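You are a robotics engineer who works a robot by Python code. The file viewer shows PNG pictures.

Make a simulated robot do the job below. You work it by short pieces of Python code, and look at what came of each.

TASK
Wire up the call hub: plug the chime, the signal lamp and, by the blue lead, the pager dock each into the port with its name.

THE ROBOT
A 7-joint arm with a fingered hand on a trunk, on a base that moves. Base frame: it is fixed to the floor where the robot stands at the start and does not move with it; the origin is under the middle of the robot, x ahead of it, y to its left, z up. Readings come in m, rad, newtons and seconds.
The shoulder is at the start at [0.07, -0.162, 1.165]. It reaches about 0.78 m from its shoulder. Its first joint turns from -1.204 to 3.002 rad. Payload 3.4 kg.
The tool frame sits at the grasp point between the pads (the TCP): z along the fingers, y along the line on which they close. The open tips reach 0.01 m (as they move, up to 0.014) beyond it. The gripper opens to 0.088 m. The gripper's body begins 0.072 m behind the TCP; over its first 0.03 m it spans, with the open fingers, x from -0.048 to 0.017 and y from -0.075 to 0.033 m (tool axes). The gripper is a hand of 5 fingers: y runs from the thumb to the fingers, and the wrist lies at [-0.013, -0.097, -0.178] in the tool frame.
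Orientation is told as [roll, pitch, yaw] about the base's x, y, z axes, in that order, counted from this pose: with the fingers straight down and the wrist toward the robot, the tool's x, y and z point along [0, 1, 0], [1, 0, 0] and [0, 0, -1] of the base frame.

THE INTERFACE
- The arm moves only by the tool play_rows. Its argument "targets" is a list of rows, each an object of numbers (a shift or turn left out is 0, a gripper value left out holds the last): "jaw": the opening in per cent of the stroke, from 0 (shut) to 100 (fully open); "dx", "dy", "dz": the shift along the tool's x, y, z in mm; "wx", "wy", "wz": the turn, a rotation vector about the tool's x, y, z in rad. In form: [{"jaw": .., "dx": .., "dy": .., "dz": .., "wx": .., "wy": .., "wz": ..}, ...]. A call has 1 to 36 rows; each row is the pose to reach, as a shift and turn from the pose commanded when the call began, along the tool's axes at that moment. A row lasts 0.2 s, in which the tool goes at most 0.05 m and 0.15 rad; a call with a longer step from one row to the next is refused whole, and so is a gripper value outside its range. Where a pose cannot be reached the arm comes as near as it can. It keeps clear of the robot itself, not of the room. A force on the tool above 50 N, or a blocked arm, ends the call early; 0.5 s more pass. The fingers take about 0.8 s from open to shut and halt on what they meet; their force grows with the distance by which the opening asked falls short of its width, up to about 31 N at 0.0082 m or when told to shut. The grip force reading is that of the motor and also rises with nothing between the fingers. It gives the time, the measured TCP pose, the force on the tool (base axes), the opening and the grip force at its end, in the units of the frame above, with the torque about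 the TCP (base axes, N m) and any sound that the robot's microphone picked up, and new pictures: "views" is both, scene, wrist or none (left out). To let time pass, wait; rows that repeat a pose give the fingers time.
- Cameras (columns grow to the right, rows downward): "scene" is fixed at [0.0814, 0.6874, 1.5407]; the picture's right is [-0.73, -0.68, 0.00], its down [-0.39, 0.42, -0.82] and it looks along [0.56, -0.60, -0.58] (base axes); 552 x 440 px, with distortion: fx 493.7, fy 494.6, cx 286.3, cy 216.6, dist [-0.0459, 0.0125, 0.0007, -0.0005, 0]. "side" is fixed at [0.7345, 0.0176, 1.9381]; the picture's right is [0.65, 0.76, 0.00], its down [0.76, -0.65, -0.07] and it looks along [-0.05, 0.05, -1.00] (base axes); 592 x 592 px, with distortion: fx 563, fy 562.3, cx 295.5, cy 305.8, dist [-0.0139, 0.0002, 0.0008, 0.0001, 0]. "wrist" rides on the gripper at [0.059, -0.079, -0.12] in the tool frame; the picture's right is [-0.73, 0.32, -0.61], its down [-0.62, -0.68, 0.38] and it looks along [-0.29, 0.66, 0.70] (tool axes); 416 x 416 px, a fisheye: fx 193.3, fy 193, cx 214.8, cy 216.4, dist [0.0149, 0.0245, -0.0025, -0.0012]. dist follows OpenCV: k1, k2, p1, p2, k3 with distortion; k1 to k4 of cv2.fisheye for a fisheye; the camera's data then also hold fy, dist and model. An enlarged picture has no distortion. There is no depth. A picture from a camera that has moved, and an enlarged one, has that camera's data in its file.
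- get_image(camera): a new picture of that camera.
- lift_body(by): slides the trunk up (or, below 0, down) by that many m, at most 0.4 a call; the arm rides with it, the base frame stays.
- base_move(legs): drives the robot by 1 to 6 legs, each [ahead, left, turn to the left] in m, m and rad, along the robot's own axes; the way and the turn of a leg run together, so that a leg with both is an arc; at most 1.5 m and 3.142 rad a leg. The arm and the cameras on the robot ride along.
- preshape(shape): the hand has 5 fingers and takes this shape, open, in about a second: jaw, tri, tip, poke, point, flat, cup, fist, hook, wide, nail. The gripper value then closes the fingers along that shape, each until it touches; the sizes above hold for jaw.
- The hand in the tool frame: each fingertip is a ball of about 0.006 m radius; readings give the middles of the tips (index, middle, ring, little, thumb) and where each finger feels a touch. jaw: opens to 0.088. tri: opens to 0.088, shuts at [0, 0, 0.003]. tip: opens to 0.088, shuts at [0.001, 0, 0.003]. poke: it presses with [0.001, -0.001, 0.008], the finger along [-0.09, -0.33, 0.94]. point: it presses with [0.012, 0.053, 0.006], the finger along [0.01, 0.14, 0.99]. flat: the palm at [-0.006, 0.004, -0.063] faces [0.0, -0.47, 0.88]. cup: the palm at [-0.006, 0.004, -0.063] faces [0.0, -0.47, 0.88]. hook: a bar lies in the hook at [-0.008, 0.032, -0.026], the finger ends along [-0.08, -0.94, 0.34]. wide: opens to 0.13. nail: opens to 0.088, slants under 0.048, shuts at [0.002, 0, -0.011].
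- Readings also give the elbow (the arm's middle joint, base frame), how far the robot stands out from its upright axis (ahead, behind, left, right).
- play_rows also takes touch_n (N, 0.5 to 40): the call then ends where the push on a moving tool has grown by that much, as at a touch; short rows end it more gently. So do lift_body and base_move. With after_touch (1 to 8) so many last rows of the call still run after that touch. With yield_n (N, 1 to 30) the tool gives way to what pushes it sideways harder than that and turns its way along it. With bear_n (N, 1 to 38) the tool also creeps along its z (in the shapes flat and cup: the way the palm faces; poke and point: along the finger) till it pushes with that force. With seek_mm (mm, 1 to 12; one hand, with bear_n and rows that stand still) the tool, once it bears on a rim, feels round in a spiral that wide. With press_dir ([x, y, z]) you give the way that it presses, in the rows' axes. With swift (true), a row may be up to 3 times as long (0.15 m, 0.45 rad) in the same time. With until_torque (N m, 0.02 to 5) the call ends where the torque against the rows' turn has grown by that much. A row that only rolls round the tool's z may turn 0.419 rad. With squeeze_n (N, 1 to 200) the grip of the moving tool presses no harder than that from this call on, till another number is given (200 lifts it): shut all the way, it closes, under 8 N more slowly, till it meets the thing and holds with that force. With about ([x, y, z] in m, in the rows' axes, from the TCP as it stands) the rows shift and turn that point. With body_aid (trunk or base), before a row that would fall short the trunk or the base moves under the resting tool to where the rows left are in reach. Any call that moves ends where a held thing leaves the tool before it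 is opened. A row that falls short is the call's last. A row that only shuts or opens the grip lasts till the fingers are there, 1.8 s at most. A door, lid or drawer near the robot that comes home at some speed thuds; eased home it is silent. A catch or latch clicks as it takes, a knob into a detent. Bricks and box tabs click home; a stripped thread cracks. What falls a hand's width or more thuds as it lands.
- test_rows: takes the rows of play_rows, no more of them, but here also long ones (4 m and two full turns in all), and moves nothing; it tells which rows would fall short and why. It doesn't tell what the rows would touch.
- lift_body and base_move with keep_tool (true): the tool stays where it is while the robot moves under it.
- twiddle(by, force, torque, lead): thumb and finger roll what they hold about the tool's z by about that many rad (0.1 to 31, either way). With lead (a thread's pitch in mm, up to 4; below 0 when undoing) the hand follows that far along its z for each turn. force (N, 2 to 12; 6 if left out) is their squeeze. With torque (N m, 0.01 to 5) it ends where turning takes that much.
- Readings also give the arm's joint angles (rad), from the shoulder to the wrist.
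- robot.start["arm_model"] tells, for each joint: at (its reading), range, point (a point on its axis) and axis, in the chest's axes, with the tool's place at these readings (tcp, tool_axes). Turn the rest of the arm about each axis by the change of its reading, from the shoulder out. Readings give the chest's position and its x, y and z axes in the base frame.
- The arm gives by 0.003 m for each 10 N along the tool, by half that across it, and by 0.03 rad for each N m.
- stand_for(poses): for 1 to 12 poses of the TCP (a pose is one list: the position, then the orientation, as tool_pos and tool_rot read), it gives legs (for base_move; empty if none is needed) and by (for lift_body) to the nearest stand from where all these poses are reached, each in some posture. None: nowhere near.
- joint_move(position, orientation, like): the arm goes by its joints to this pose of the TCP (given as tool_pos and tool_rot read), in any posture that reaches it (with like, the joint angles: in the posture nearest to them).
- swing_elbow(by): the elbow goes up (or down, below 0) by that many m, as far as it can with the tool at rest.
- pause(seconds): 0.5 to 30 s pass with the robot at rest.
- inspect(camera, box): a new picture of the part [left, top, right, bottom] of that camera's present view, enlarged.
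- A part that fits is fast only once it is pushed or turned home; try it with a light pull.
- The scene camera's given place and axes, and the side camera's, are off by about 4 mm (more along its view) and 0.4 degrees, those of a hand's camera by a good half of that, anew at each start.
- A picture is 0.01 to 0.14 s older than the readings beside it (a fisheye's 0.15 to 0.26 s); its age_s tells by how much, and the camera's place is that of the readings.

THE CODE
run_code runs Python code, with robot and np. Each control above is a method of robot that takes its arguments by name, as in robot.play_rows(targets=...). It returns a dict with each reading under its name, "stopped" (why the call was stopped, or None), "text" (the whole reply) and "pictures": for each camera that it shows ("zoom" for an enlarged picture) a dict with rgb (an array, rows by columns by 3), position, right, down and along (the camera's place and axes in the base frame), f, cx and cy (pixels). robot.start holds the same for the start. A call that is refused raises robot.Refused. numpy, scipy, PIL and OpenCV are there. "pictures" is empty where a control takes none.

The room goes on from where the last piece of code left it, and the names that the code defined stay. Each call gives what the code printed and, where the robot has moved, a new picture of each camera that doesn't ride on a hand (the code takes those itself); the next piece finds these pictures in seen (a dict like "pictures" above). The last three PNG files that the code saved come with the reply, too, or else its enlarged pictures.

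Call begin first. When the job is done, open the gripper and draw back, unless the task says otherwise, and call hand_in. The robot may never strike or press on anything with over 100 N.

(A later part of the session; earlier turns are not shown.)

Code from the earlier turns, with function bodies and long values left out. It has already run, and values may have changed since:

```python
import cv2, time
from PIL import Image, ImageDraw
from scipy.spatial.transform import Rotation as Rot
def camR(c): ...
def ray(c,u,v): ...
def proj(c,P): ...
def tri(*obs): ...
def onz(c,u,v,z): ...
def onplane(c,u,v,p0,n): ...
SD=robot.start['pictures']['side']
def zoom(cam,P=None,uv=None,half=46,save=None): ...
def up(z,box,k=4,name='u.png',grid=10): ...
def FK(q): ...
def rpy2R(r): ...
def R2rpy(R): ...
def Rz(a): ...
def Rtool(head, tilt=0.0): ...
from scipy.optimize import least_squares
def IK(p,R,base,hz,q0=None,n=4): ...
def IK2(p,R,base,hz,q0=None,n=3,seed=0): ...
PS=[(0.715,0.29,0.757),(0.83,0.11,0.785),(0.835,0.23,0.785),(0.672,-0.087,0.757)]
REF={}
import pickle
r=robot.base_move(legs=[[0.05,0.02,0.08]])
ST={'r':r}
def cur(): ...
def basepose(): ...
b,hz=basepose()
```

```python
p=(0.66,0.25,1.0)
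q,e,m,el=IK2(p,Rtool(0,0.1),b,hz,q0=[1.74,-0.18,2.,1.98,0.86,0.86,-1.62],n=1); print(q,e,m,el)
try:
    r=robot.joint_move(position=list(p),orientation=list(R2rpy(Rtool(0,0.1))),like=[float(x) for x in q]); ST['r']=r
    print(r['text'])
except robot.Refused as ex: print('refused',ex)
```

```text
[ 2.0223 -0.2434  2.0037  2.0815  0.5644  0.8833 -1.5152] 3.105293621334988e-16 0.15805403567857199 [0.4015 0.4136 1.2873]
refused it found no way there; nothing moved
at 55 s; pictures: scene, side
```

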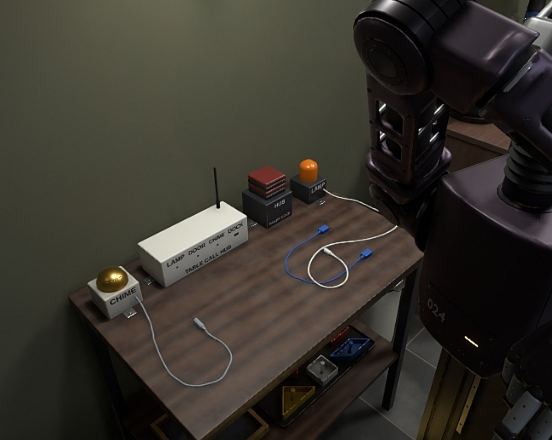

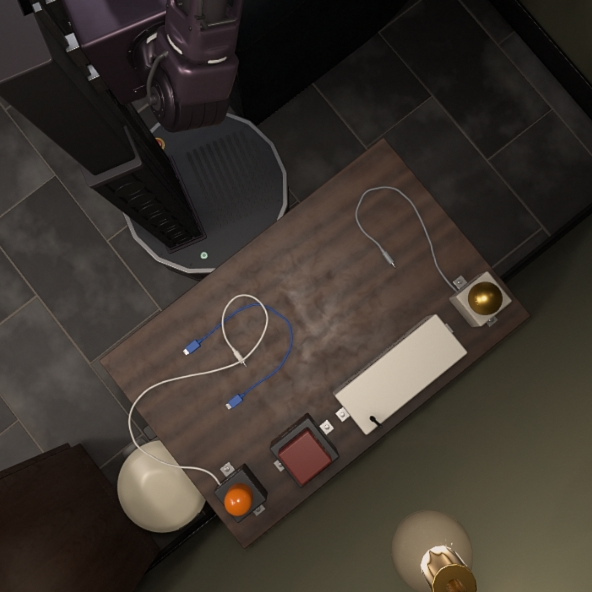

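```python
def FKw(q):
    b,hz=basepose(); a,B,J=FK(q); Rb=Rz(b[2]); o=np.array([b[0],b[1],hz])
    return Rb@a+o,Rb@B,Rb@J[3][0]+o,Rb@J[5][0]+o
qa=np.array(ST['r']['joint angles']); qb=q.copy()
for s in np.linspace(0,1,11):
    qq=qa+(qb-qa)*s; a,B,el,wr=FKw(qq); print(round(s,1),a.round(2),'el',el.round(2),'wr',wr.round(2),R2rpy(B).round(2))
```

```text
0.0 [0.09 0.36 1.14] el [0.31 0.29 1.42] wr [0.07 0.27 1.32] [-0.    0.    1.28]
0.1 [0.04 0.24 1.17] el [0.31 0.3  1.42] wr [0.08 0.19 1.37] [0.12 0.29 1.6 ]
0.2 [0.05 0.12 1.23] el [0.32 0.3  1.42] wr [0.12 0.14 1.42] [0.32 0.49 2.  ]
0.3 [0.12 0.02 1.3 ] el [0.33 0.31 1.41] wr [0.19 0.1  1.47] [0.59 0.57 2.49]
0.4 [ 0.23 -0.04  1.36] el [0.35 0.33 1.4 ] wr [0.28 0.09 1.5 ] [0.82 0.51 2.96]
0.5 [ 0.36 -0.05  1.39] el [0.36 0.34 1.39] wr [0.38 0.11 1.51] [ 0.94  0.36 -2.92]
0.6 [ 0.49 -0.02  1.38] el [0.37 0.36 1.38] wr [0.48 0.14 1.49] [ 0.93  0.18 -2.58]
0.7 [0.61 0.03 1.33] el [0.39 0.37 1.36] wr [0.56 0.19 1.44] [ 0.81  0.04 -2.27]
0.8 [0.68 0.11 1.24] el [0.39 0.39 1.34] wr [0.62 0.25 1.37] [ 0.61 -0.05 -1.99]
0.9 [0.7  0.19 1.12] el [0.4  0.4  1.31] wr [0.64 0.3  1.28] [ 0.36 -0.06 -1.75]
1.0 [0.66 0.25 1.  ] el [0.4  0.41 1.29] wr [0.63 0.35 1.18] [ 0.1   0.   -1.57]
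at 55 s; pictures: none, as the robot has not moved
```

```python
Ws=[qa,np.array([1.9,-0.1,-1.35,1.55,-0.8,1.0,-1.0]),np.array([1.3,0.0,-0.9,1.3,-0.4,0.8,-1.1]),np.array([0.9,0.1,0,1.3,0,0.6,-1.2]),np.array([1.2,0,1.1,1.5,0.5,0.7,-1.4]),np.array([1.8,-0.18,1.95,1.95,0.8,0.86,-1.55])]
for i in range(len(Ws)-1):
  for s in np.linspace(0,1,4)[1:]:
    qq=Ws[i]+(Ws[i+1]-Ws[i])*s; a,B,el,wr=FKw(qq); print(i,round(s,1),a.round(2),'el',el.round(2),'wr',wr.round(2),R2rpy(B).round(2))
```

```text
0 0.3 [0.04 0.35 1.15] el [0.34 0.35 1.39] wr [0.08 0.33 1.35] [0.22 0.46 1.27]
0 0.7 [-0.    0.37  1.18] el [0.37 0.39 1.33] wr [0.11 0.4  1.35] [0.53 0.89 1.37]
0 1.0 [-0.02  0.43  1.22] el [0.39 0.42 1.27] wr [0.15 0.49 1.33] [1.26 1.24 1.86]
1 0.3 [-0.    0.46  1.28] el [0.41 0.43 1.21] wr [0.19 0.53 1.31] [2.5  1.17 2.98]
1 0.7 [0.04 0.53 1.32] el [0.42 0.44 1.16] wr [0.23 0.57 1.28] [ 3.01  0.84 -2.96]
1 1.0 [0.12 0.61 1.33] el [0.43 0.43 1.1 ] wr [0.29 0.61 1.22] [-3.    0.49 -2.92]
2 0.3 [0.26 0.65 1.37] el [0.45 0.41 1.06] wr [0.37 0.62 1.21] [-2.95  0.07 -3.03]
2 0.7 [0.42 0.67 1.37] el [0.46 0.39 1.03] wr [0.46 0.61 1.18] [-2.86 -0.32  3.1 ]
2 1.0 [0.59 0.66 1.31] el [0.47 0.37 1.  ] wr [0.55 0.58 1.13] [-2.71 -0.66  2.86]
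3 0.3 [0.73 0.54 1.35] el [0.48 0.38 1.02] wr [0.62 0.54 1.18] [ 3.13 -1.05  3.05]
3 0.7 [0.83 0.41 1.3 ] el [0.48 0.39 1.04] wr [0.68 0.48 1.19] [ 1.98 -1.25 -2.31]
3 1.0 [0.88 0.3  1.19] el [0.48 0.4  1.06] wr [0.72 0.42 1.16] [ 0.98 -1.   -1.53]
4 0.3 [0.85 0.23 1.11] el [0.47 0.42 1.12] wr [0.72 0.38 1.16] [ 0.71 -0.61 -1.52]
4 0.7 [0.79 0.22 1.02] el [0.45 0.43 1.17] wr [0.7  0.36 1.15] [ 0.46 -0.26 -1.54]
4 1.0 [0.7  0.26 0.95] el [0.43 0.43 1.22] wr [0.66 0.35 1.13] [ 0.19  0.02 -1.59]
at 55 s; pictures: none, as the robot has not moved
```

```python
Ws=[qa,np.array([1.9,-0.05,-1.3,1.45,-0.9,0.9,-1.0]),np.array([1.2,0.1,-0.8,1.25,-0.6,0.5,-1.1]),np.array([0.8,0.05,0,1.3,0,0.3,-1.2]),np.array([1.15,-0.15,1.0,1.45,0.5,0.5,-1.4]),np.array([1.8,-0.18,1.95,1.95,0.8,0.86,-1.55])]
for w in Ws[1:]:
    a,B,el,wr=FKw(w); print('go',a.round(2),el.round(2))
    try:
        r=robot.joint_move(position=[float(x) for x in a],orientation=[float(x) for x in R2rpy(B)],like=[float(x) for x in w]); ST['r']=r
        print(r['stopped'],r['tool_pos'],r['joint angles'],r['contact_force'],r['chest position'])
        if r['stopped']: break
    except robot.Refused as ex:
        print('refused',ex); break
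```

```text
go [-0.01  0.5   1.27] [0.41 0.42 1.27]
None [-0.0068, 0.497, 1.2709] [1.984, -0.03, -1.412, 1.452, -0.74, 0.82, -1.093] [-0.5, -0.5, 0.3] [0.1929, 0.1106, 1.1637]
go [0.22 0.72 1.29] [0.46 0.41 1.07]
refused it found no way there; nothing moved
at 60 s; pictures: scene, side
```

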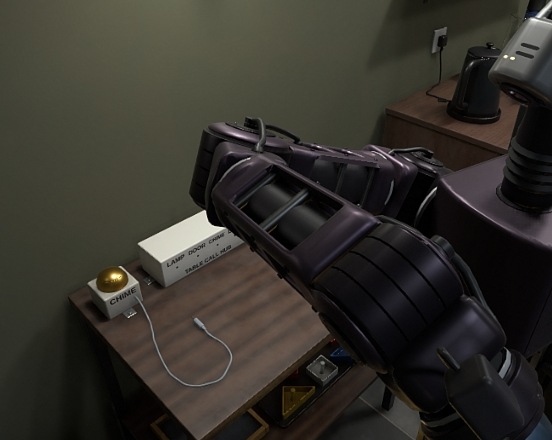

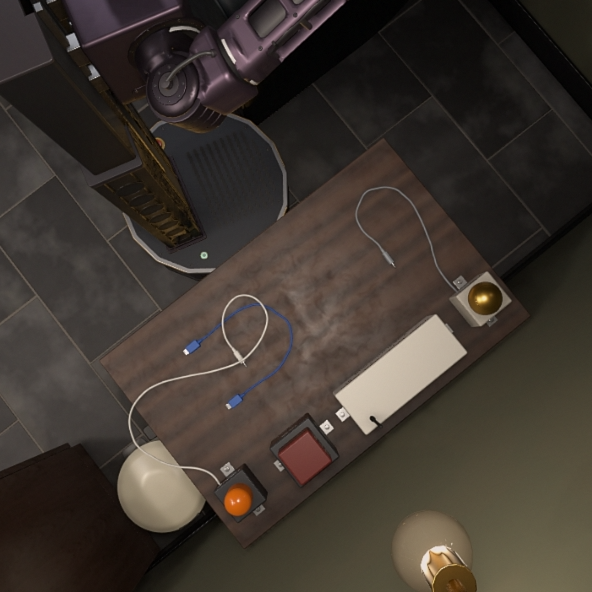

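```python
def jm(w,verbose=True):
    a,B,el,wr=FKw(np.array(w))
    try:
        r=robot.joint_move(position=[float(x) for x in a],orientation=[float(x) for x in R2rpy(B)],like=[float(x) for x in w]); ST['r']=r
        if verbose: print('ok',r['stopped'],r['tool_pos'],r['joint angles'],r['contact_force'],r['chest position'])
        return not r['stopped']
    except robot.Refused as ex:
        print('refused',a.round(2),el.round(2),ex); return False
Ws=[np.array(ST['r']['joint angles']),[1.55,0.1,-1.25,1.45,-0.7,0.8,-1.1],[1.1,0.15,-0.95,1.45,-0.6,0.7,-1.1],[0.7,0.15,-0.5,1.5,-0.3,0.6,-1.2],[0.6,0.05,0,1.5,0,0.6,-1.2],[0.8,-0.1,0.6,1.55,0.3,0.6,-1.3],[1.2,-0.18,1.3,1.7,0.6,0.7,-1.4],[1.8,-0.18,1.95,1.95,0.8,0.86,-1.55]]
for w in Ws:
    a,B,el,wr=FKw(np.array(w)); print(a.round(2),el.round(2),wr.round(2))
for w in Ws[1:]:
    if not jm(w): break
```

```text
[-0.01  0.5   1.27] [0.41 0.41 1.29] [0.18 0.51 1.35]
[0.06 0.56 1.24] [0.46 0.43 1.17] [0.26 0.58 1.25]
[0.15 0.63 1.22] [0.47 0.4  1.04] [0.33 0.59 1.13]
[0.33 0.67 1.2 ] [0.46 0.33 0.94] [0.41 0.57 1.04]
[0.56 0.64 1.2 ] [0.44 0.32 0.93] [0.51 0.54 1.03]
[0.77 0.49 1.22] [0.42 0.36 0.97] [0.61 0.5  1.09]
[0.84 0.28 1.09] [0.42 0.42 1.06] [0.68 0.41 1.11]
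[0.7  0.26 0.95] [0.43 0.43 1.22] [0.66 0.35 1.13]
ok None [0.0575, 0.5625, 1.2378] [1.892, 0.126, -1.749, 1.456, 0.141, 0.677, -1.686] [0.0, 0.0, -0.5] [0.193, 0.1107, 1.1667]
refused [0.15 0.63 1.22] [0.47 0.4  1.04] it found no way there; nothing moved
at 64 s; pictures: scene, side
```

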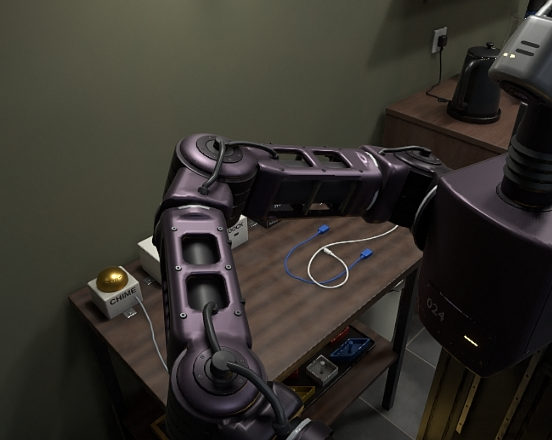

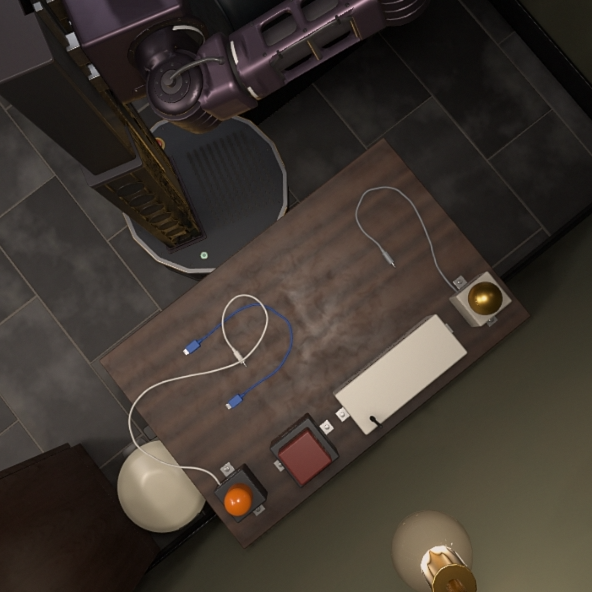

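```python
def rows_to(wps,step=0.04,astep=0.12,jaw=None,start=None):
    p0,Rs=cur() if start is None else start
    rows=[];pa,Ra=p0,Rs
    for pb,Rb in wps:
        pb=np.array(pb,float); Rb=Ra if Rb is None else Rb
        rv=Rot.from_matrix(Rb@Ra.T).as_rotvec()
        n=max(1,int(np.ceil(max(np.linalg.norm(pb-pa)/step,np.linalg.norm(rv)/astep))))
        for k in range(1,n+1):
            p=pa+(pb-pa)*k/n; R=Rot.from_rotvec(rv*k/n).as_matrix()@Ra
            d=Rs.T@(p-p0)*1000; w=Rot.from_matrix(Rs.T@R).as_rotvec()
            row=dict(dx=float(d[0]),dy=float(d[1]),dz=float(d[2]),wx=float(w[0]),wy=float(w[1]),wz=float(w[2]))
            if jaw is not None: row['jaw']=jaw
            rows.append(row)
        pa,Ra=pb,Rb
    return rows
def show(r):
    print('t',r['t'],'stop:',r['stopped'],'pos',r['tool_pos'],'rot',r['tool_rot'],'F',r.get('mean force',r['contact_force']),'open',r['opening'],'grip',r['grip_force'],'q',r['joint angles'],'el',r['elbow'])
def go(p,R=None,step=0.04,astep=0.12,jaw=None,hold=0,via=[],quiet=False,**kw):
    rows=rows_to(list(via)+[(p,R)],step,astep,jaw)
    rows+= [rows[-1]]*hold
    assert len(rows)<=36,len(rows)
    r=robot.play_rows(targets=rows,**kw); ST['r']=r
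    if not quiet: show(r)
    return r
print(ST['r']['text'])
rows=rows_to([((0.40,0.50,1.1),Rtool(1.9,0.0)),((0.66,0.25,0.95),Rtool(0,0.1))],step=0.06,astep=0.2)
print(len(rows)); print(robot.test_rows(targets=rows)['text'])
```

```text
t: 63.8
tool_pos: [0.0575, 0.5625, 1.2378]
tool_rot: [2.702, 1.079, 2.887]
contact_force: [0.0, 0.0, -0.5]
moment: [0.0, 0.03, 0.02]
opening: 0.0813
grip_force: 0.1
shape: tri
fingertips: [[0.0072, 0.0497, 0.0022], [-0.0071, 0.0504, 0.0032], [-0.0209, -0.0059, -0.0473], [-0.0309, -0.007, -0.052], [0.0008, -0.0499, 0.0005]]
joint angles: [1.892, 0.126, -1.749, 1.456, 0.141, 0.677, -1.686]
elbow: [0.4654, 0.4121, 1.2593]
trunk travel left (down, up): [-0.651, 0.289]
robot x, y, heading: [0.1918, 0.1097, 1.284]
stands out: [0.532, 0.261, 0.296, 0.261]
chest position: [0.193, 0.1107, 1.1667]
chest axes: [[0.2889, 0.9574, -0.0009], [-0.9574, 0.2889, 0.0005], [0.0008, 0.0007, 1.0]]
21
would fall short: row 15, 16, 17, 18, 19, 20, 21 (row 15: joint 3, 6 at its end (1 is at the shoulder); short by 0.019 m and 0.087 rad; another posture of the arm reaches the last pose; with body_aid the robot looks for a place from which the rows are in reach)
fingertips at the last pose, as now bent (base frame): [[0.669, 0.202, 0.949], [0.655, 0.202, 0.947], [0.636, 0.257, 0.995], [0.626, 0.258, 0.999], [0.662, 0.302, 0.95]]
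at 67 s; pictures: scene, side
```

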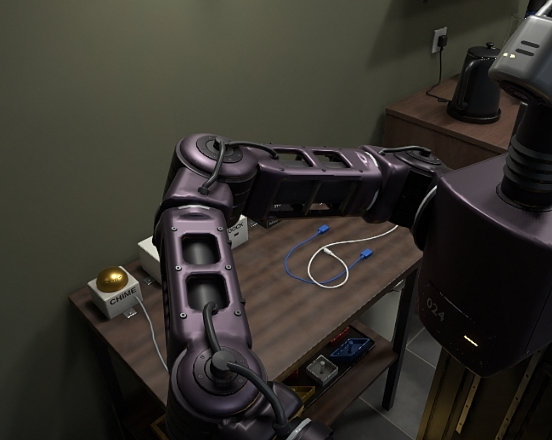

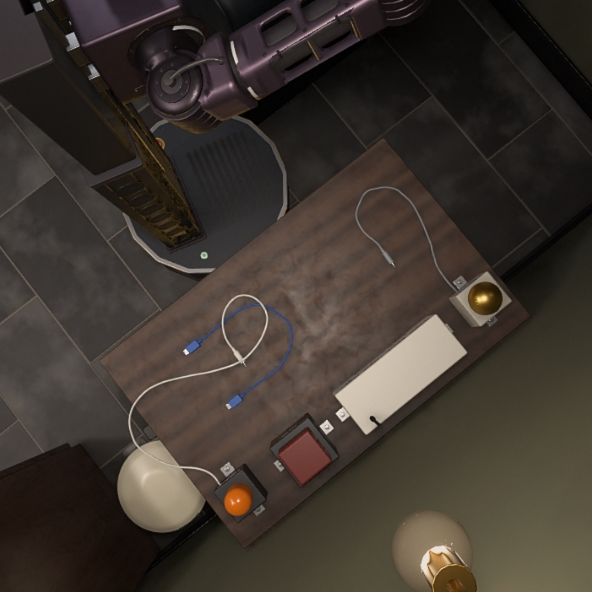

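```python
Rm=Rtool(1.5,0.0)
print(R2rpy(Rm))
pm=(0.66,0.55,1.0)
rows=rows_to([(pm,Rm)],step=0.04,astep=0.12)
t=robot.test_rows(targets=rows); print(len(rows),t['text'])
if 'would fall short' not in t['text']:
    r=go(pm,Rm)
```

```text
[ 0.      0.     -0.0708]
18 every row is in reach
fingertips at the last pose, as now bent (base frame): [[0.712, 0.555, 1.0], [0.711, 0.541, 0.998], [0.654, 0.531, 1.048], [0.652, 0.521, 1.053], [0.611, 0.555, 1.0]]
t 73.4 stop: None pos [0.6604, 0.5496, 0.9972] rot [0.0, -0.002, -0.073] F [-0.3, 0.0, 0.3] open 0.0813 grip 0.1 q [2.161, 0.578, -2.58, 1.503, -1.597, 1.302, -1.035] el [0.5843, 0.3083, 1.2952]
at 74 s; pictures: scene, side
```

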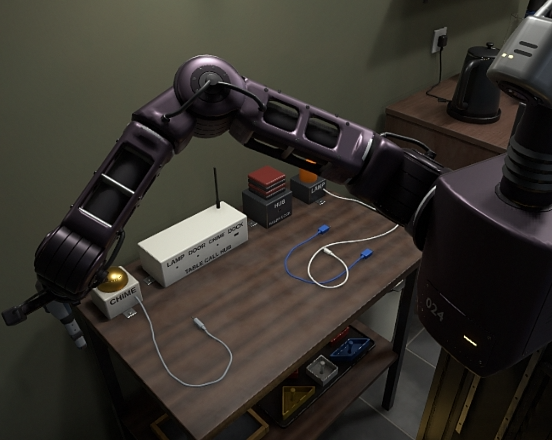

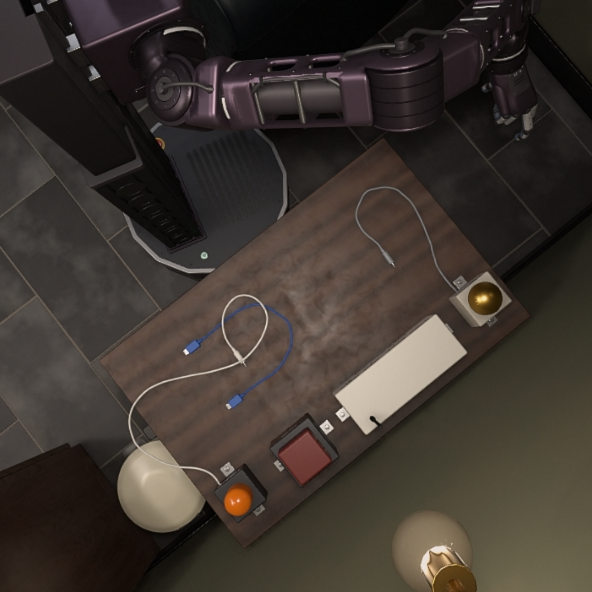

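```python
print('skirting',onz(SD,490,0,0),onz(SD,592,120,0),onz(SD,592,215,0))
wA=np.array([1.75,0.45,-2.4,0.6,-1.6,0.3,-1.0]); wB=np.array([1.7,0.05,2.0,0.6,0.5,0.4,-1.4])
for w0,w1 in [(np.array(ST['r']['joint angles']),wA),(wA,wB),(wB,np.array([1.8,-0.18,1.95,1.95,0.8,0.86,-1.55]))]:
  for s in np.linspace(0,1,6):
    a,B,el,wr=FKw(w0+(w1-w0)*s); print(a.round(2),el.round(2),wr.round(2))
  print()
```

```text
skirting [0.2388 1.365  0.    ] [0.8069 1.3419 0.    ] [1.059  1.1077 0.    ]
[0.66 0.55 1.  ] [0.59 0.31 1.29] [0.56 0.54 1.18]
[0.67 0.61 0.99] [0.58 0.33 1.28] [0.58 0.57 1.17]
[0.68 0.67 1.  ] [0.58 0.34 1.26] [0.6  0.58 1.17]
[0.7  0.72 1.02] [0.57 0.35 1.24] [0.62 0.6  1.16]
[0.71 0.76 1.04] [0.57 0.36 1.22] [0.64 0.61 1.16]
[0.73 0.78 1.06] [0.56 0.37 1.2 ] [0.66 0.61 1.15]

[0.73 0.78 1.06] [0.56 0.37 1.2 ] [0.66 0.61 1.15]
[0.56 0.84 1.28] [0.54 0.39 1.22] [0.58 0.64 1.27]
[0.57 0.76 1.51] [0.52 0.39 1.24] [0.58 0.61 1.37]
[0.75 0.63 1.56] [0.52 0.39 1.24] [0.65 0.56 1.39]
[0.9  0.6  1.36] [0.52 0.4  1.22] [0.71 0.55 1.3 ]
[0.83 0.7  1.08] [0.5  0.41 1.19] [0.68 0.6  1.17]

[0.83 0.7  1.08] [0.5  0.41 1.19] [0.68 0.6  1.17]
[0.86 0.61 1.04] [0.48 0.42 1.2 ] [0.7  0.56 1.15]
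[0.85 0.52 1.  ] [0.47 0.42 1.21] [0.71 0.51 1.14]
[0.83 0.42 0.98] [0.46 0.42 1.21] [0.7  0.46 1.13]
[0.78 0.33 0.96] [0.44 0.43 1.22] [0.69 0.41 1.13]
[0.71 0.26 0.95] [0.43 0.43 1.22] [0.66 0.35 1.13]
at 74 s; pictures: none, as the robot has not moved
```

```python
wA=np.array([1.65,0.3,-2.4,0.25,-1.6,0.3,-1.0]); wB=np.array([1.62,0.1,2.0,0.3,0.5,0.4,-1.4])
for s in np.linspace(0,1,6):
    a,B,el,wr=FKw(wA+(wB-wA)*s); print(a.round(2),el.round(2),wr.round(2))
if jm(wA): jm(wB)
```

```text
[0.74 0.8  1.1 ] [0.53 0.4  1.17] [0.65 0.63 1.16]
[0.63 0.85 1.2 ] [0.51 0.41 1.19] [0.61 0.65 1.21]
[0.63 0.83 1.34] [0.51 0.41 1.21] [0.61 0.64 1.26]
[0.75 0.76 1.38] [0.52 0.4  1.21] [0.64 0.62 1.27]
[0.84 0.72 1.26] [0.52 0.4  1.19] [0.67 0.61 1.23]
[0.78 0.76 1.08] [0.51 0.41 1.17] [0.65 0.63 1.16]
ok None [0.7425, 0.8026, 1.1042] [1.627, 0.298, -2.22, 0.209, -1.7, 0.323, -1.077] [0.4, 0.4, 0.3] [0.1936, 0.1113, 1.1632]
ok None [0.7783, 0.7658, 1.0763] [1.578, 0.164, 1.773, 0.134, 0.679, 0.489, -1.346] [-0.3, -0.3, 0.6] [0.1949, 0.1098, 1.161]
at 85 s; pictures: scene, side
```

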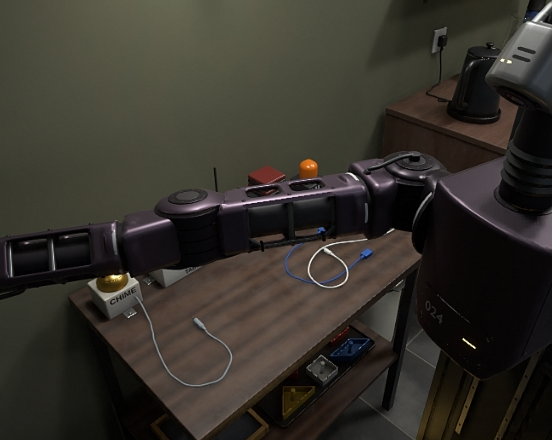

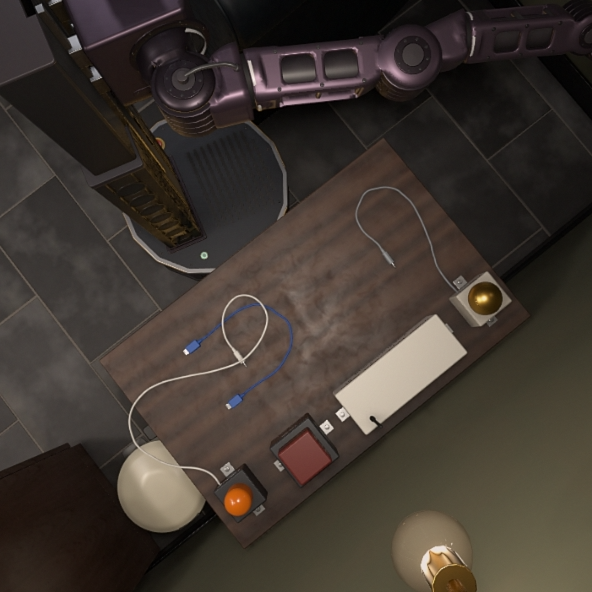

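```python
if jm([1.7,-0.05,1.95,1.1,0.7,0.7,-1.45]):
    r=go((0.68,0.25,0.92),Rtool(0,0.1))
    w=robot.get_image(camera='wrist')['pictures']['wrist']
    Image.fromarray(w['rgb']).resize((832,832),Image.BICUBIC).save('w.png')
```

```text
ok None [0.8397, 0.5209, 0.9766] [1.765, -0.021, 2.07, 1.101, 0.511, 0.656, -1.358] [0.3, 0.1, -0.8] [0.1951, 0.1103, 1.1587]
t 91.5 stop: None pos [0.678, 0.2523, 0.9212] rot [0.098, -0.001, -1.57] F [-0.4, 0.6, -0.4] open 0.0813 grip 0.1 q [2.084, 0.033, 2.353, 1.993, 0.173, 0.635, -1.028] el [0.4772, 0.3903, 1.2939]
at 92 s; pictures: scene, side, w.png
```

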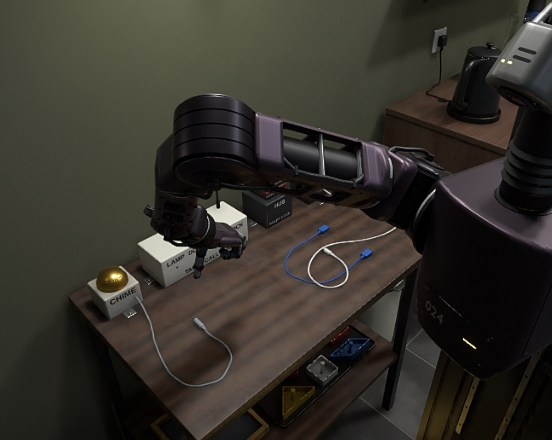

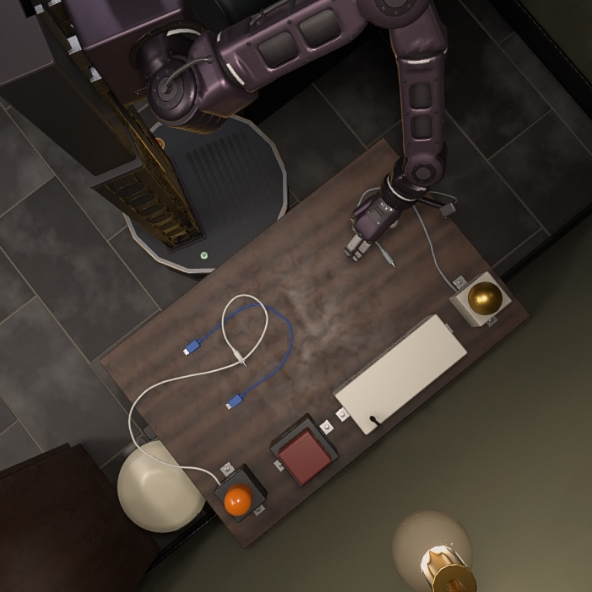

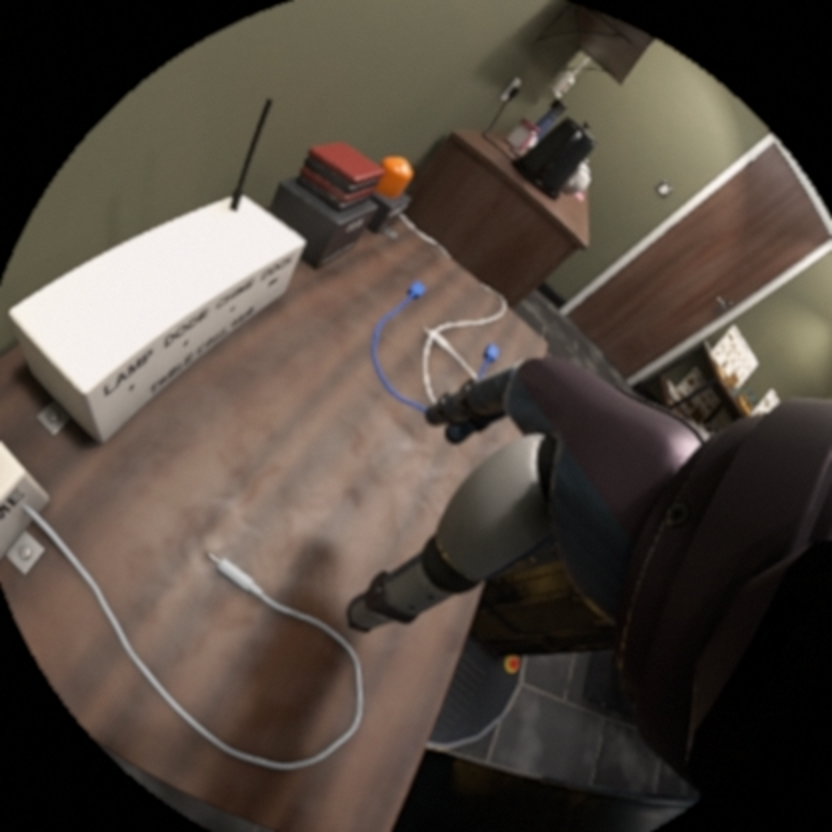

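```python
def wzoom(P,half=35,save=None):
    w=robot.get_image(camera='wrist')['pictures']['wrist']
    uv=proj(w,P)
    z=zoom('wrist',uv=uv,half=half,save=save)
    z['tool']=cur(); z['full']=w
    return z
z=wzoom((0.862,0.17,0.785),half=60,save='a.png'); print({k:v for k,v in z.items() if k not in('rgb','full')})
z2_=wzoom((0.72,0.289,0.752),half=35,save='b.png')
zz=zoom('scene',P=cur()[0],half=46,save='c.png')
```

```text
{'position': array([0.7268, 0.3318, 1.0462]), 'right': array([-0.7832, -0.3213,  0.5323]), 'down': array([-0.5819,  0.6807, -0.4452]), 'along': array([-0.2193, -0.6584, -0.72  ]), 'f': 361.8, 'cx': 533.6, 'cy': 344.8, 'age_s': 0.221, 'tool': (array([0.678 , 0.2523, 0.9212]), array([[ 0.9952,  0.0008,  0.0978],
       [ 0.0009, -1.    , -0.0009],
       [ 0.0978,  0.001 , -0.9952]]))}
at 96 s; pictures: a.png, b.png, c.png
```

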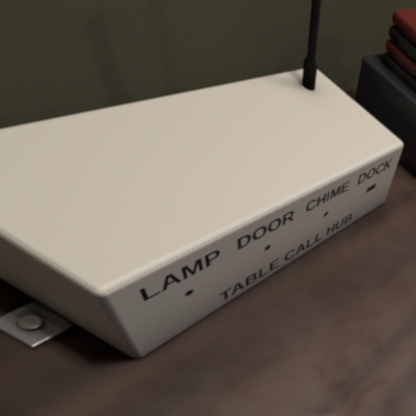

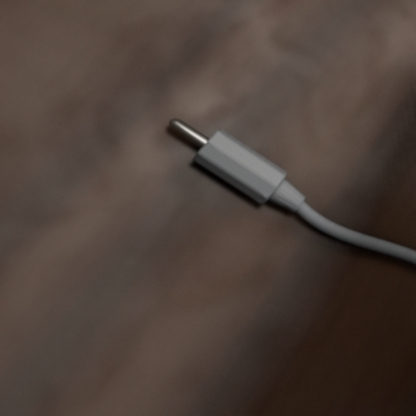

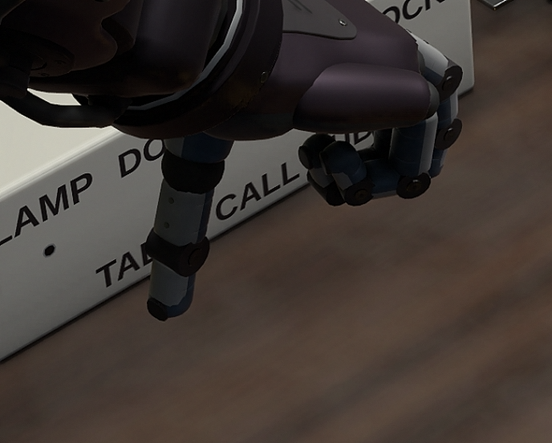

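```python
def blob(z,uv,rad=14,thr=0.5):
    g=z['rgb'].astype(float).mean(2); u,v=int(round(uv[0])),int(round(uv[1]))
    H,W=g.shape
    if not(rad<=u<W-rad and rad<=v<H-rad): return None
    s=g[v-rad:v+rad+1,u-rad:u+rad+1]; sb=cv2.GaussianBlur(s,(0,0),1.0)
    bg=np.median(sb); mn=sb.min()
    m=(sb<bg-(bg-mn)*thr).astype(np.uint8)
    n,lab,st,ce=cv2.connectedComponentsWithStats(m)
    if n<2: return None
    k=1+np.argmin(np.linalg.norm(ce[1:]-rad,axis=1))
    mm=cv2.dilate((lab==k).astype(np.uint8),np.ones((3,3),np.uint8))>0
    w=np.clip(bg-s,0,None)*mm
    Y,X=np.mgrid[:s.shape[0],:s.shape[1]]
    return np.array([(w*X).sum()/w.sum()+u-rad,(w*Y).sum()/w.sum()+v-rad])
nh=np.array([-0.9994,0.0348,0]); ph=np.array([0.8605,0.14,0.785])
OBS=[]  # (name,camtype,cam,uv)
for nm,key,uv in [('LAMP','s_hubL',(289,253)),('DOOR','s_hubL',(414,183)),('CHIME','s_hubL',(532,118)),('LAMP','s_hubR',(49,385)),('DOOR','s_hubR',(174,315)),('CHIME','s_hubR',(292,249)),('DOCK','s_hubR',(404,187))]:
    c=blob(REF[key],uv,rad=20 if nm=='DOCK' else 14); OBS.append((nm,'scene',REF[key],c)); print(nm,c,onplane(REF[key],*c,ph,nh))
PT={nm:onplane(c,*uv,ph,nh) for nm,_,c,uv in OBS}
VIEWS=[]
def survey(p,R,targets,half=35):
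    r=go(p,R,hold=1)
    w=robot.get_image(camera='wrist')['pictures']['wrist']
    out={}
    for nm,P in targets.items():
        uv=proj(w,P)
        if np.hypot(uv[0]-214,uv[1]-216)>215: continue
        try: z=zoom('wrist',uv=uv,half=half)
        except robot.Refused as ex: print(nm,'refused',ex); continue
        z['tool']=cur(); out[nm]=z
    VIEWS.append(out); return out
def sheet(ims,name,cols=3,sz=None):
    ims=[Image.fromarray(i) if isinstance(i,np.ndarray) else i for i in ims]
    if sz: ims=[i.resize((sz,int(sz*i.height/i.width)),Image.BICUBIC) for i in ims]
    w=max(i.width for i in ims);h=max(i.height for i in ims)
    S=Image.new('RGB',(w*cols,h*((len(ims)+cols-1)//cols)))
    for k,i in enumerate(ims): S.paste(i,((k%cols)*w,(k//cols)*h))
    S.save(name)
def mark(z,Ps,col=(255,0,0),r=3,cam=None):
    im=Image.fromarray(z['rgb']).copy(); d=ImageDraw.Draw(im)
    for P in Ps:
        u,v=proj(cam or z,P); d.ellipse([u-r,v-r,u+r,v+r],outline=col)
    return im
TG=dict(PT); TG['HUBP']=np.array([0.862,-0.10,0.785]); TG['cplug']=np.array([0.728,0.289,0.752])
o=survey((0.70,0.17,0.83),Rtool(0,0.35),TG)
sheet([mark(z,[TG[k]]) for k,z in o.items()],'a.png')
```

```text
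LAMP [289.1081 252.4977] [0.8635 0.2271 0.7822]
DOOR [413.9    182.9097] [0.8614 0.1672 0.7823]
CHIME [531.5343 117.2547] [0.8594 0.1072 0.7825]
LAMP [ 48.7832 384.8009] [0.8635 0.2272 0.7821]
DOOR [173.9447 314.9288] [0.8614 0.1672 0.7822]
CHIME [291.9032 249.0858] [0.8594 0.1074 0.7824]
DOCK [403.3505 186.8313] [0.8573 0.0475 0.7826]
t 99.8 stop: None pos [0.7002, 0.1683, 0.8301] rot [0.35, 0.0, -1.569] F [0.3, 0.0, 0.8] open 0.0813 grip 0.1 q [1.763, 0.18, 2.424, 2.098, 0.286, 0.049, -0.913] el [0.5242, 0.3913, 1.1968]
at 103 s; pictures: scene, side, a.png
```

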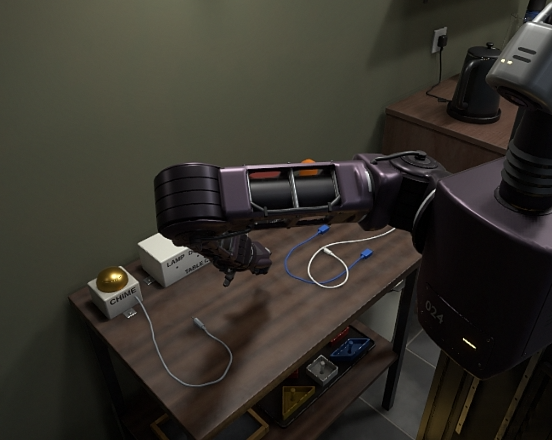

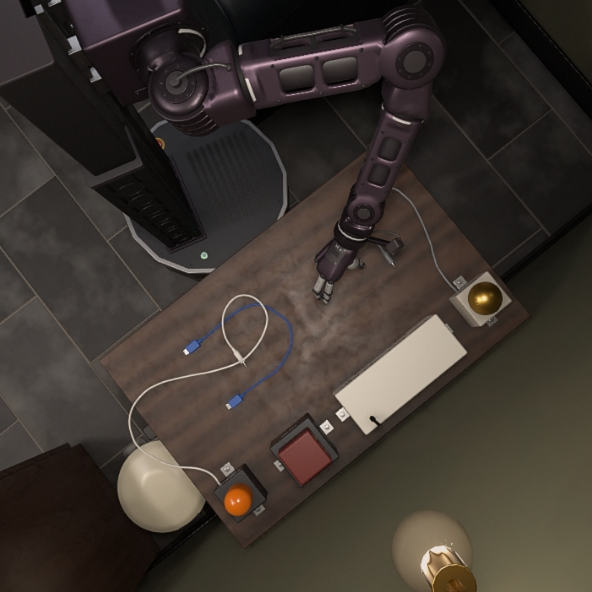

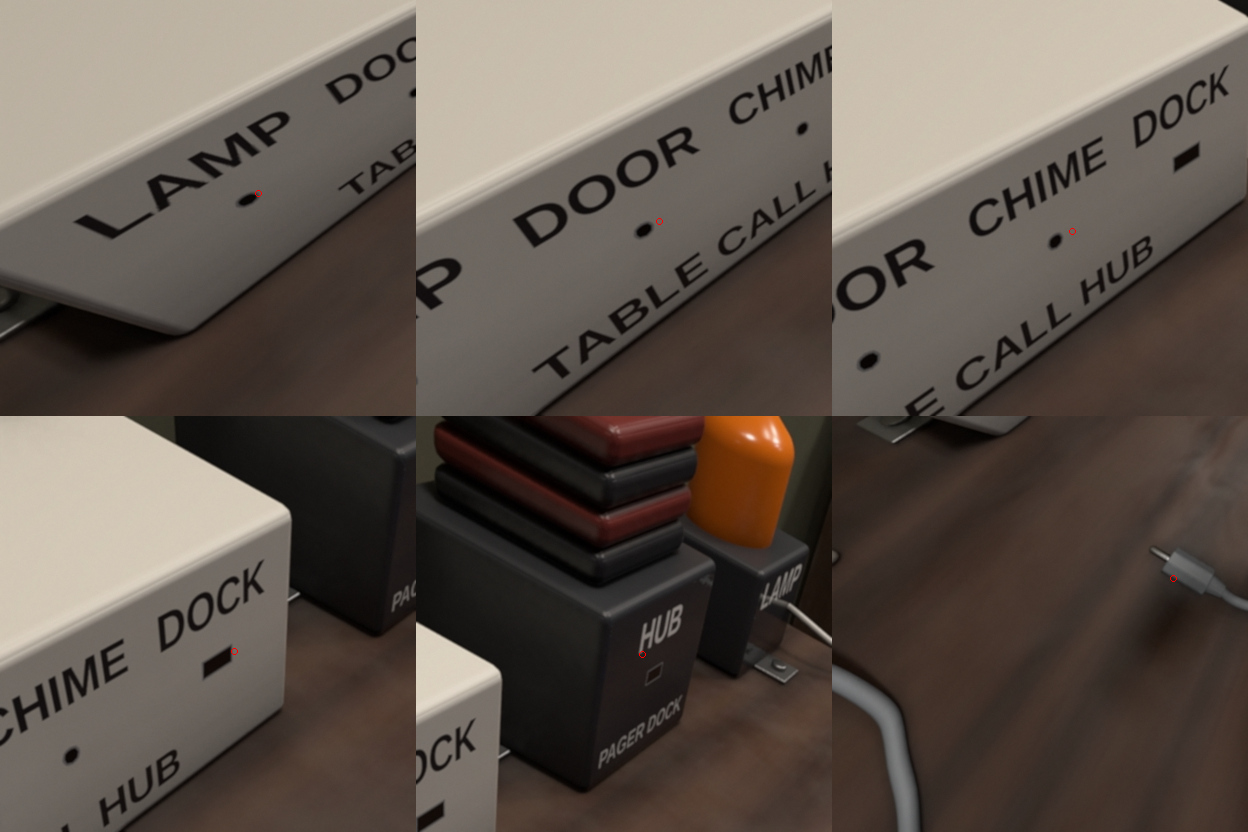

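```python
TG['HUBP']=np.array([0.858,-0.104,0.780])
for p,R in [((0.74,0.22,0.82),Rtool(0,0.1)),((0.74,0.05,0.82),Rtool(0,0.1)),((0.72,-0.1,0.83),Rtool(0,0.3)),((0.74,-0.08,0.83),Rtool(0.7,0.1)),((0.75,0.02,0.83),Rtool(1.2,0.0)),((0.75,0.12,0.82),Rtool(0.7,0.1)),((0.75,0.22,0.83),Rtool(0.9,0.35))]:
    t=robot.test_rows(targets=rows_to([(p,R)]))
    if 'would fall short' in t['text']: print(p,t['text']); continue
    o=survey(p,R,TG)
    if ST['r']['stopped']: break
ims=[mark(z,[TG[k]]) for o in VIEWS for k,z in o.items()]
sheet(ims,'a.png',cols=6,sz=240)
print([list(o.keys()) for o in VIEWS])
```

```text
t 106.7 stop: None pos [0.7402, 0.2165, 0.8183] rot [0.098, 0.001, -1.576] F [1.3, 0.0, 0.2] open 0.0813 grip 0.1 q [1.787, 0.309, 2.428, 1.695, 0.176, 0.534, -1.023] el [0.5578, 0.3688, 1.2021]
t 112.4 stop: None pos [0.7414, 0.0518, 0.8237] rot [0.101, -0.001, -1.574] F [0.0, -0.8, -0.1] open 0.0813 grip 0.0 q [1.866, 0.663, 2.295, 1.909, 0.052, 0.124, -1.225] el [0.6281, 0.2895, 1.2101]
t 116.1 stop: None pos [0.7203, -0.0998, 0.8278] rot [0.302, 0.002, -1.562] F [0.4, 0.0, 0.6] open 0.0813 grip 0.1 q [1.962, 1.07, 2.084, 2.011, -0.061, -0.435, -1.311] el [0.6754, 0.1632, 1.1982]
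t 119.3 stop: None pos [0.7394, -0.0792, 0.8302] rot [0.098, -0.003, -0.873] F [0.6, 0.7, -0.4] open 0.0813 grip 0.1 q [1.913, 1.073, 2.021, 2.005, -0.435, -0.731, -1.63] el [0.6767, 0.163, 1.1846]
t 122.8 stop: None pos [0.7529, 0.0188, 0.8283] rot [0.002, 0.002, -0.377] F [0.2, 0.0, -0.6] open 0.0813 grip 0.2 q [1.785, 0.857, 2.168, 2.082, -0.428, -0.895, -1.92] el [0.6588, 0.2324, 1.1864]
t 127.7 stop: None pos [0.7465, 0.1208, 0.8191] rot [0.097, -0.005, -0.87] F [1.0, -0.2, -1.7] open 0.0813 grip 0.1 q [1.817, 0.525, 2.37, 2.086, 0.031, -0.403, -1.639] el [0.6034, 0.3249, 1.2061]
t 131.9 stop: None pos [0.7509, 0.2191, 0.8323] rot [0.352, 0.005, -0.665] F [0.0, 0.9, -0.4] open 0.0813 grip 0.0 q [1.855, 0.398, 2.47, 2.159, 0.113, -0.686, -1.641] el [0.5772, 0.3516, 1.2189]
[['LAMP', 'DOOR', 'CHIME', 'DOCK', 'HUBP', 'cplug'], ['LAMP', 'DOOR', 'CHIME', 'DOCK', 'HUBP', 'cplug'], ['CHIME', 'DOCK', 'HUBP'], ['HUBP'], ['DOCK', 'HUBP'], ['LAMP', 'DOOR', 'CHIME', 'DOCK', 'HUBP'], ['LAMP', 'DOOR', 'CHIME', 'DOCK', 'HUBP'], ['LAMP', 'DOOR', 'CHIME', 'DOCK', 'HUBP', 'cplug']]
at 135 s; pictures: scene, side, a.png
```

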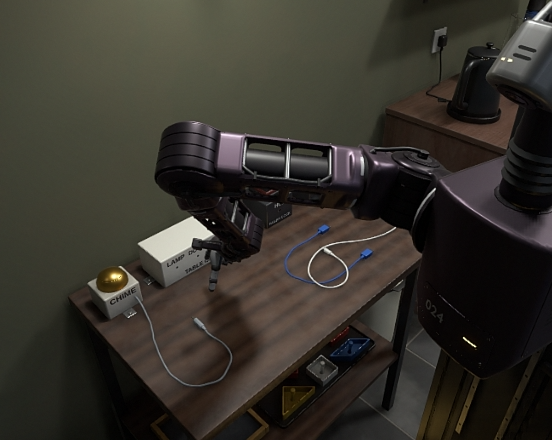

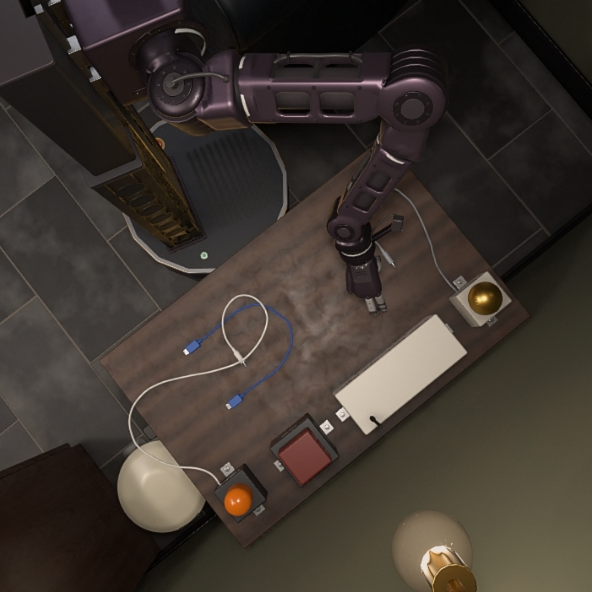

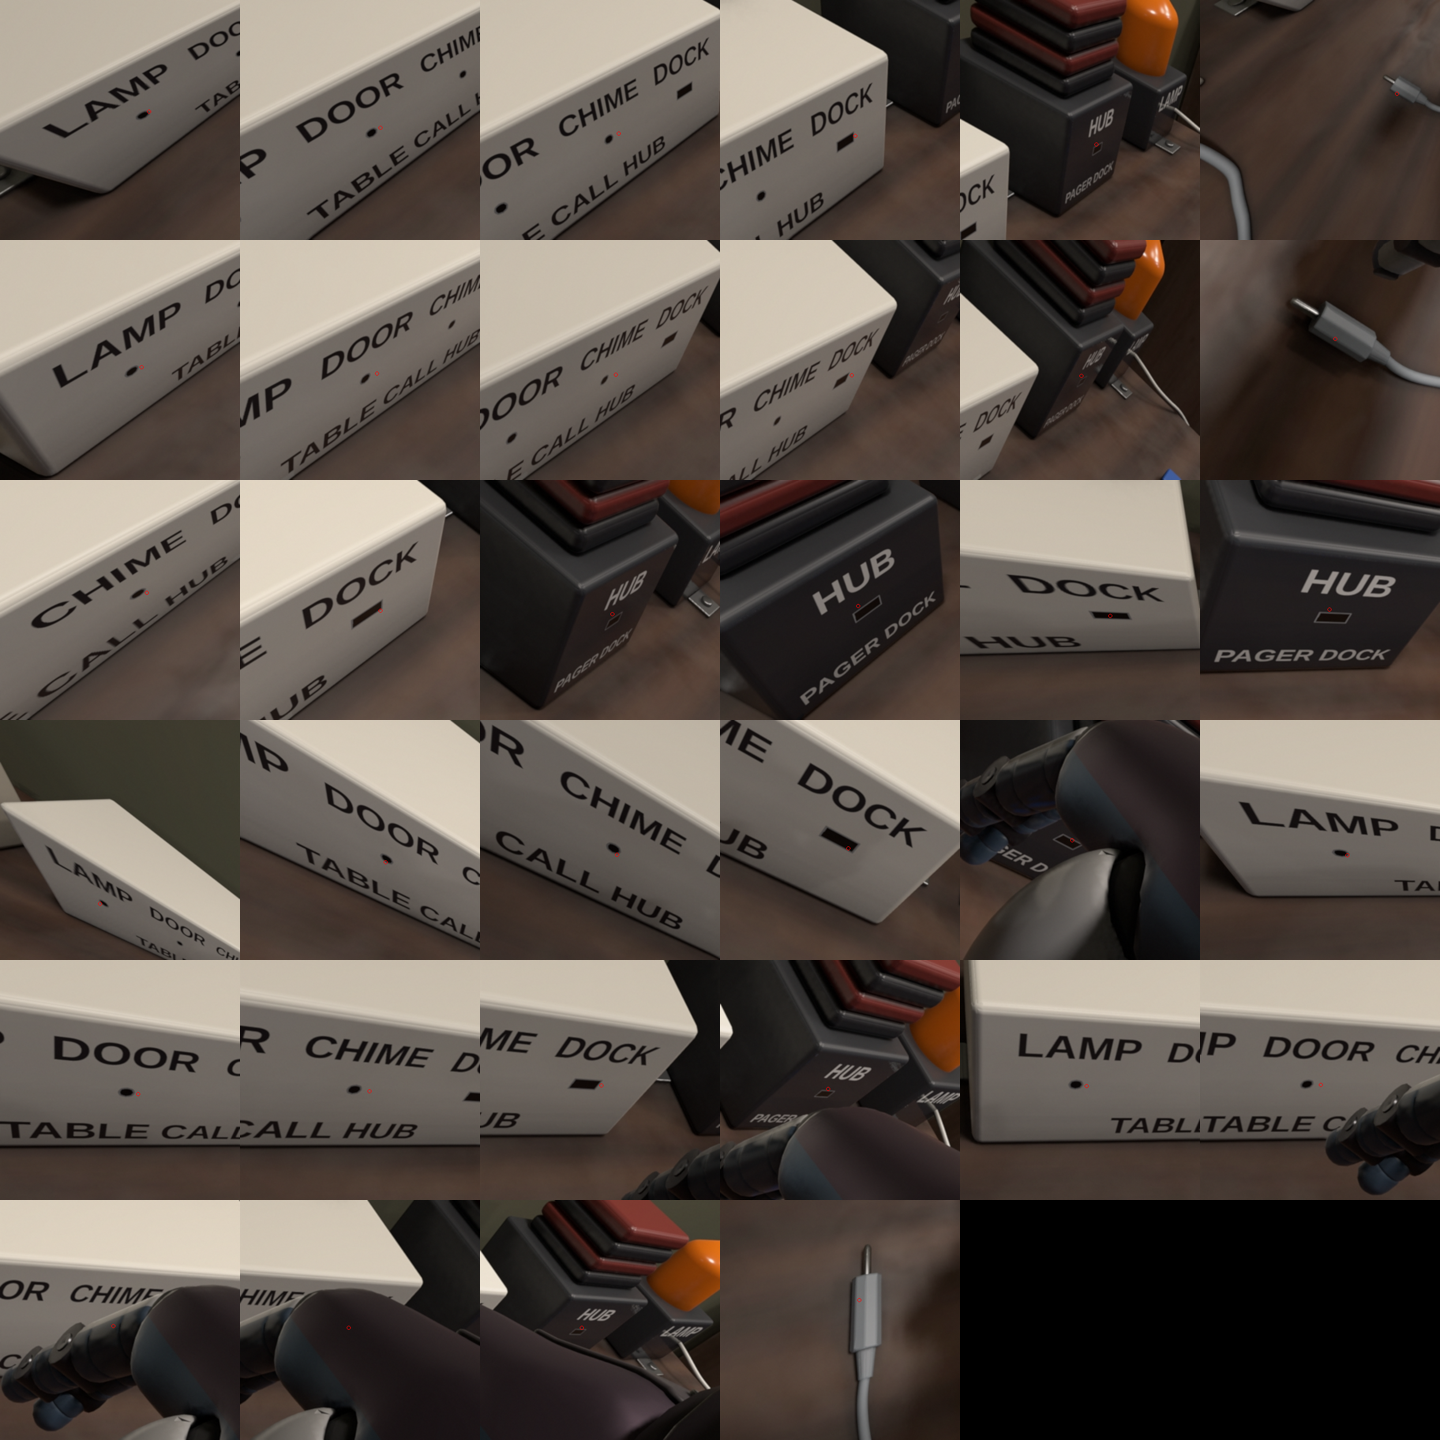

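```python
# rough centres read off the sheet (240 px tiles)
ro=[(143,115),(132,132),(129,138),(125,142),(137,148),None,
    (132,131),(125,138),(124,140),(121,142),None,None,
    (138,114),(128,134),(133,141),(147,128),(151,135),(132,137),
    (104,183),(147,139),(133,128),(119,119),(107,121),(141,133),
    (127,132),(114,129),(105,124),(104,134),(116,124),(107,124),
    None,None,(98,132),None]
flat=[(i,k,z) for i,o in enumerate(VIEWS) for k,z in o.items()]
WOBS=[];ims=[]
def rectc(z,uv,rad=40):
    # dark opening inside a light rim
    g=cv2.GaussianBlur(z['rgb'].astype(np.float32).mean(2),(0,0),0.8); u,v=int(uv[0]),int(uv[1])
    s=g[v-rad:v+rad+1,u-rad:u+rad+1]
    c=s[rad-2:rad+3,rad-2:rad+3].min(); bg=np.median(s)
    m=(s<c+(bg-c)*0.6).astype(np.uint8); n,lab,st,ce=cv2.connectedComponentsWithStats(m,connectivity=4)
    k=lab[rad,rad]
    if k==0 or st[k,4]>2500: return None
    return ce[k]+[u-rad,v-rad]
for (i,k,z),uv in zip(flat,ro):
    if uv is None: continue
    uv=np.array(uv)*416/240
    c=rectc(z,uv) if k=='HUBP' else blob(z,uv,rad=36 if k=='DOCK' else 18)
    if c is None: print('miss',i,k); continue
    WOBS.append((i,k,z,c))
    im=Image.fromarray(z['rgb']).crop((int(c[0])-40,int(c[1])-40,int(c[0])+40,int(c[1])+40)).resize((160,160),Image.BICUBIC)
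    d=ImageDraw.Draw(im); x=(c[0]-int(c[0])+40.5)*2; y=(c[1]-int(c[1])+40.5)*2; d.ellipse([x-1.5,y-1.5,x+1.5,y+1.5],fill=(255,0,0)); d.text((2,2),f'{i} {k}',fill=(255,255,0)); ims.append(im)
sheet(ims,'a.png',cols=8)
def corr(c,x):
    # x: shift (m) and turn (rad) in the camera's own axes
    Rc=camR(c).T; Rn=Rc@Rot.from_rotvec(x[3:6]).as_matrix(); o=dict(c)
    o['position']=np.array(c['position'])+Rc@x[:3]; o['right'],o['down'],o['along']=Rn.T
    return o
names=['LAMP','DOOR','CHIME','DOCK','HUBP']
def res(x,pv=0):
    out=[]
    for i,k,z,c in WOBS:
        P=x[6+3*names.index(k):9+3*names.index(k)]
        cc=corr(z,x[:6])
        o,d=ray(cc,*c); out+=list((np.eye(3)-np.outer(d,d))@(P-o)*1000/0.5)
    return np.r_[out,x[:3]/0.003,x[3:6]/0.005]
x0=np.r_[np.zeros(6),np.concatenate([TG[k] for k in names])]
o=least_squares(res,x0,x_scale=0.001); XW=o.x[:6]
print(XW); print(o.x[6:].reshape(-1,3))
e=res(o.x)[:-6].reshape(-1,3)*0.5
for (i,k,z,c),ee in zip(WOBS,e): print(i,k,ee.round(2))
```

```text
[-0.0003 -0.0006 -0.0042 -0.0011  0.0016 -0.0037]
[[ 0.8676  0.2319  0.7804]
 [ 0.8658  0.172   0.78  ]
 [ 0.8645  0.1117  0.7795]
 [ 0.8626  0.0517  0.7791]
 [ 0.858  -0.1046  0.7781]]
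0 LAMP [-0.15 -0.25 -0.1 ]
0 DOOR [-0.22 -0.21 -0.09]
0 CHIME [-0.17 -0.19  0.01]
0 DOCK [-0.41 -0.11 -0.2 ]
0 HUBP [-0.57 -0.02 -0.39]
1 LAMP [ 0.13  0.45 -0.13]
1 DOOR [ 0.09  0.28 -0.18]
1 CHIME [ 0.33  0.18 -0.05]
1 DOCK [ 0.26  0.18 -0.16]
2 CHIME [-0.14  0.73 -0.16]
2 DOCK [-0.2   0.19 -0.18]
2 HUBP [-0.2  -0.17  0.15]
3 HUBP [ 0.19 -0.01  0.12]
4 DOCK [0.78 0.18 0.64]
4 HUBP [0.84 0.27 0.45]
5 LAMP [-0.54  0.43 -0.22]
5 DOOR [-0.43  0.34 -0.29]
5 CHIME [-0.3  -0.26 -0.3 ]
5 DOCK [-0.47 -0.19 -0.38]
5 HUBP [-0.68 -0.24 -0.33]
6 LAMP [ 0.26 -0.62  0.15]
6 DOOR [ 0.18 -0.54  0.28]
6 CHIME [ 0.28 -0.46  0.51]
6 DOCK [ 0.04 -0.26  0.28]
6 HUBP [0.22 0.05 0.06]
7 LAMP [ 0.32 -0.02  0.29]
7 DOOR [0.39 0.12 0.28]
7 HUBP [ 0.21  0.12 -0.06]
at 135 s; pictures: a.png
```

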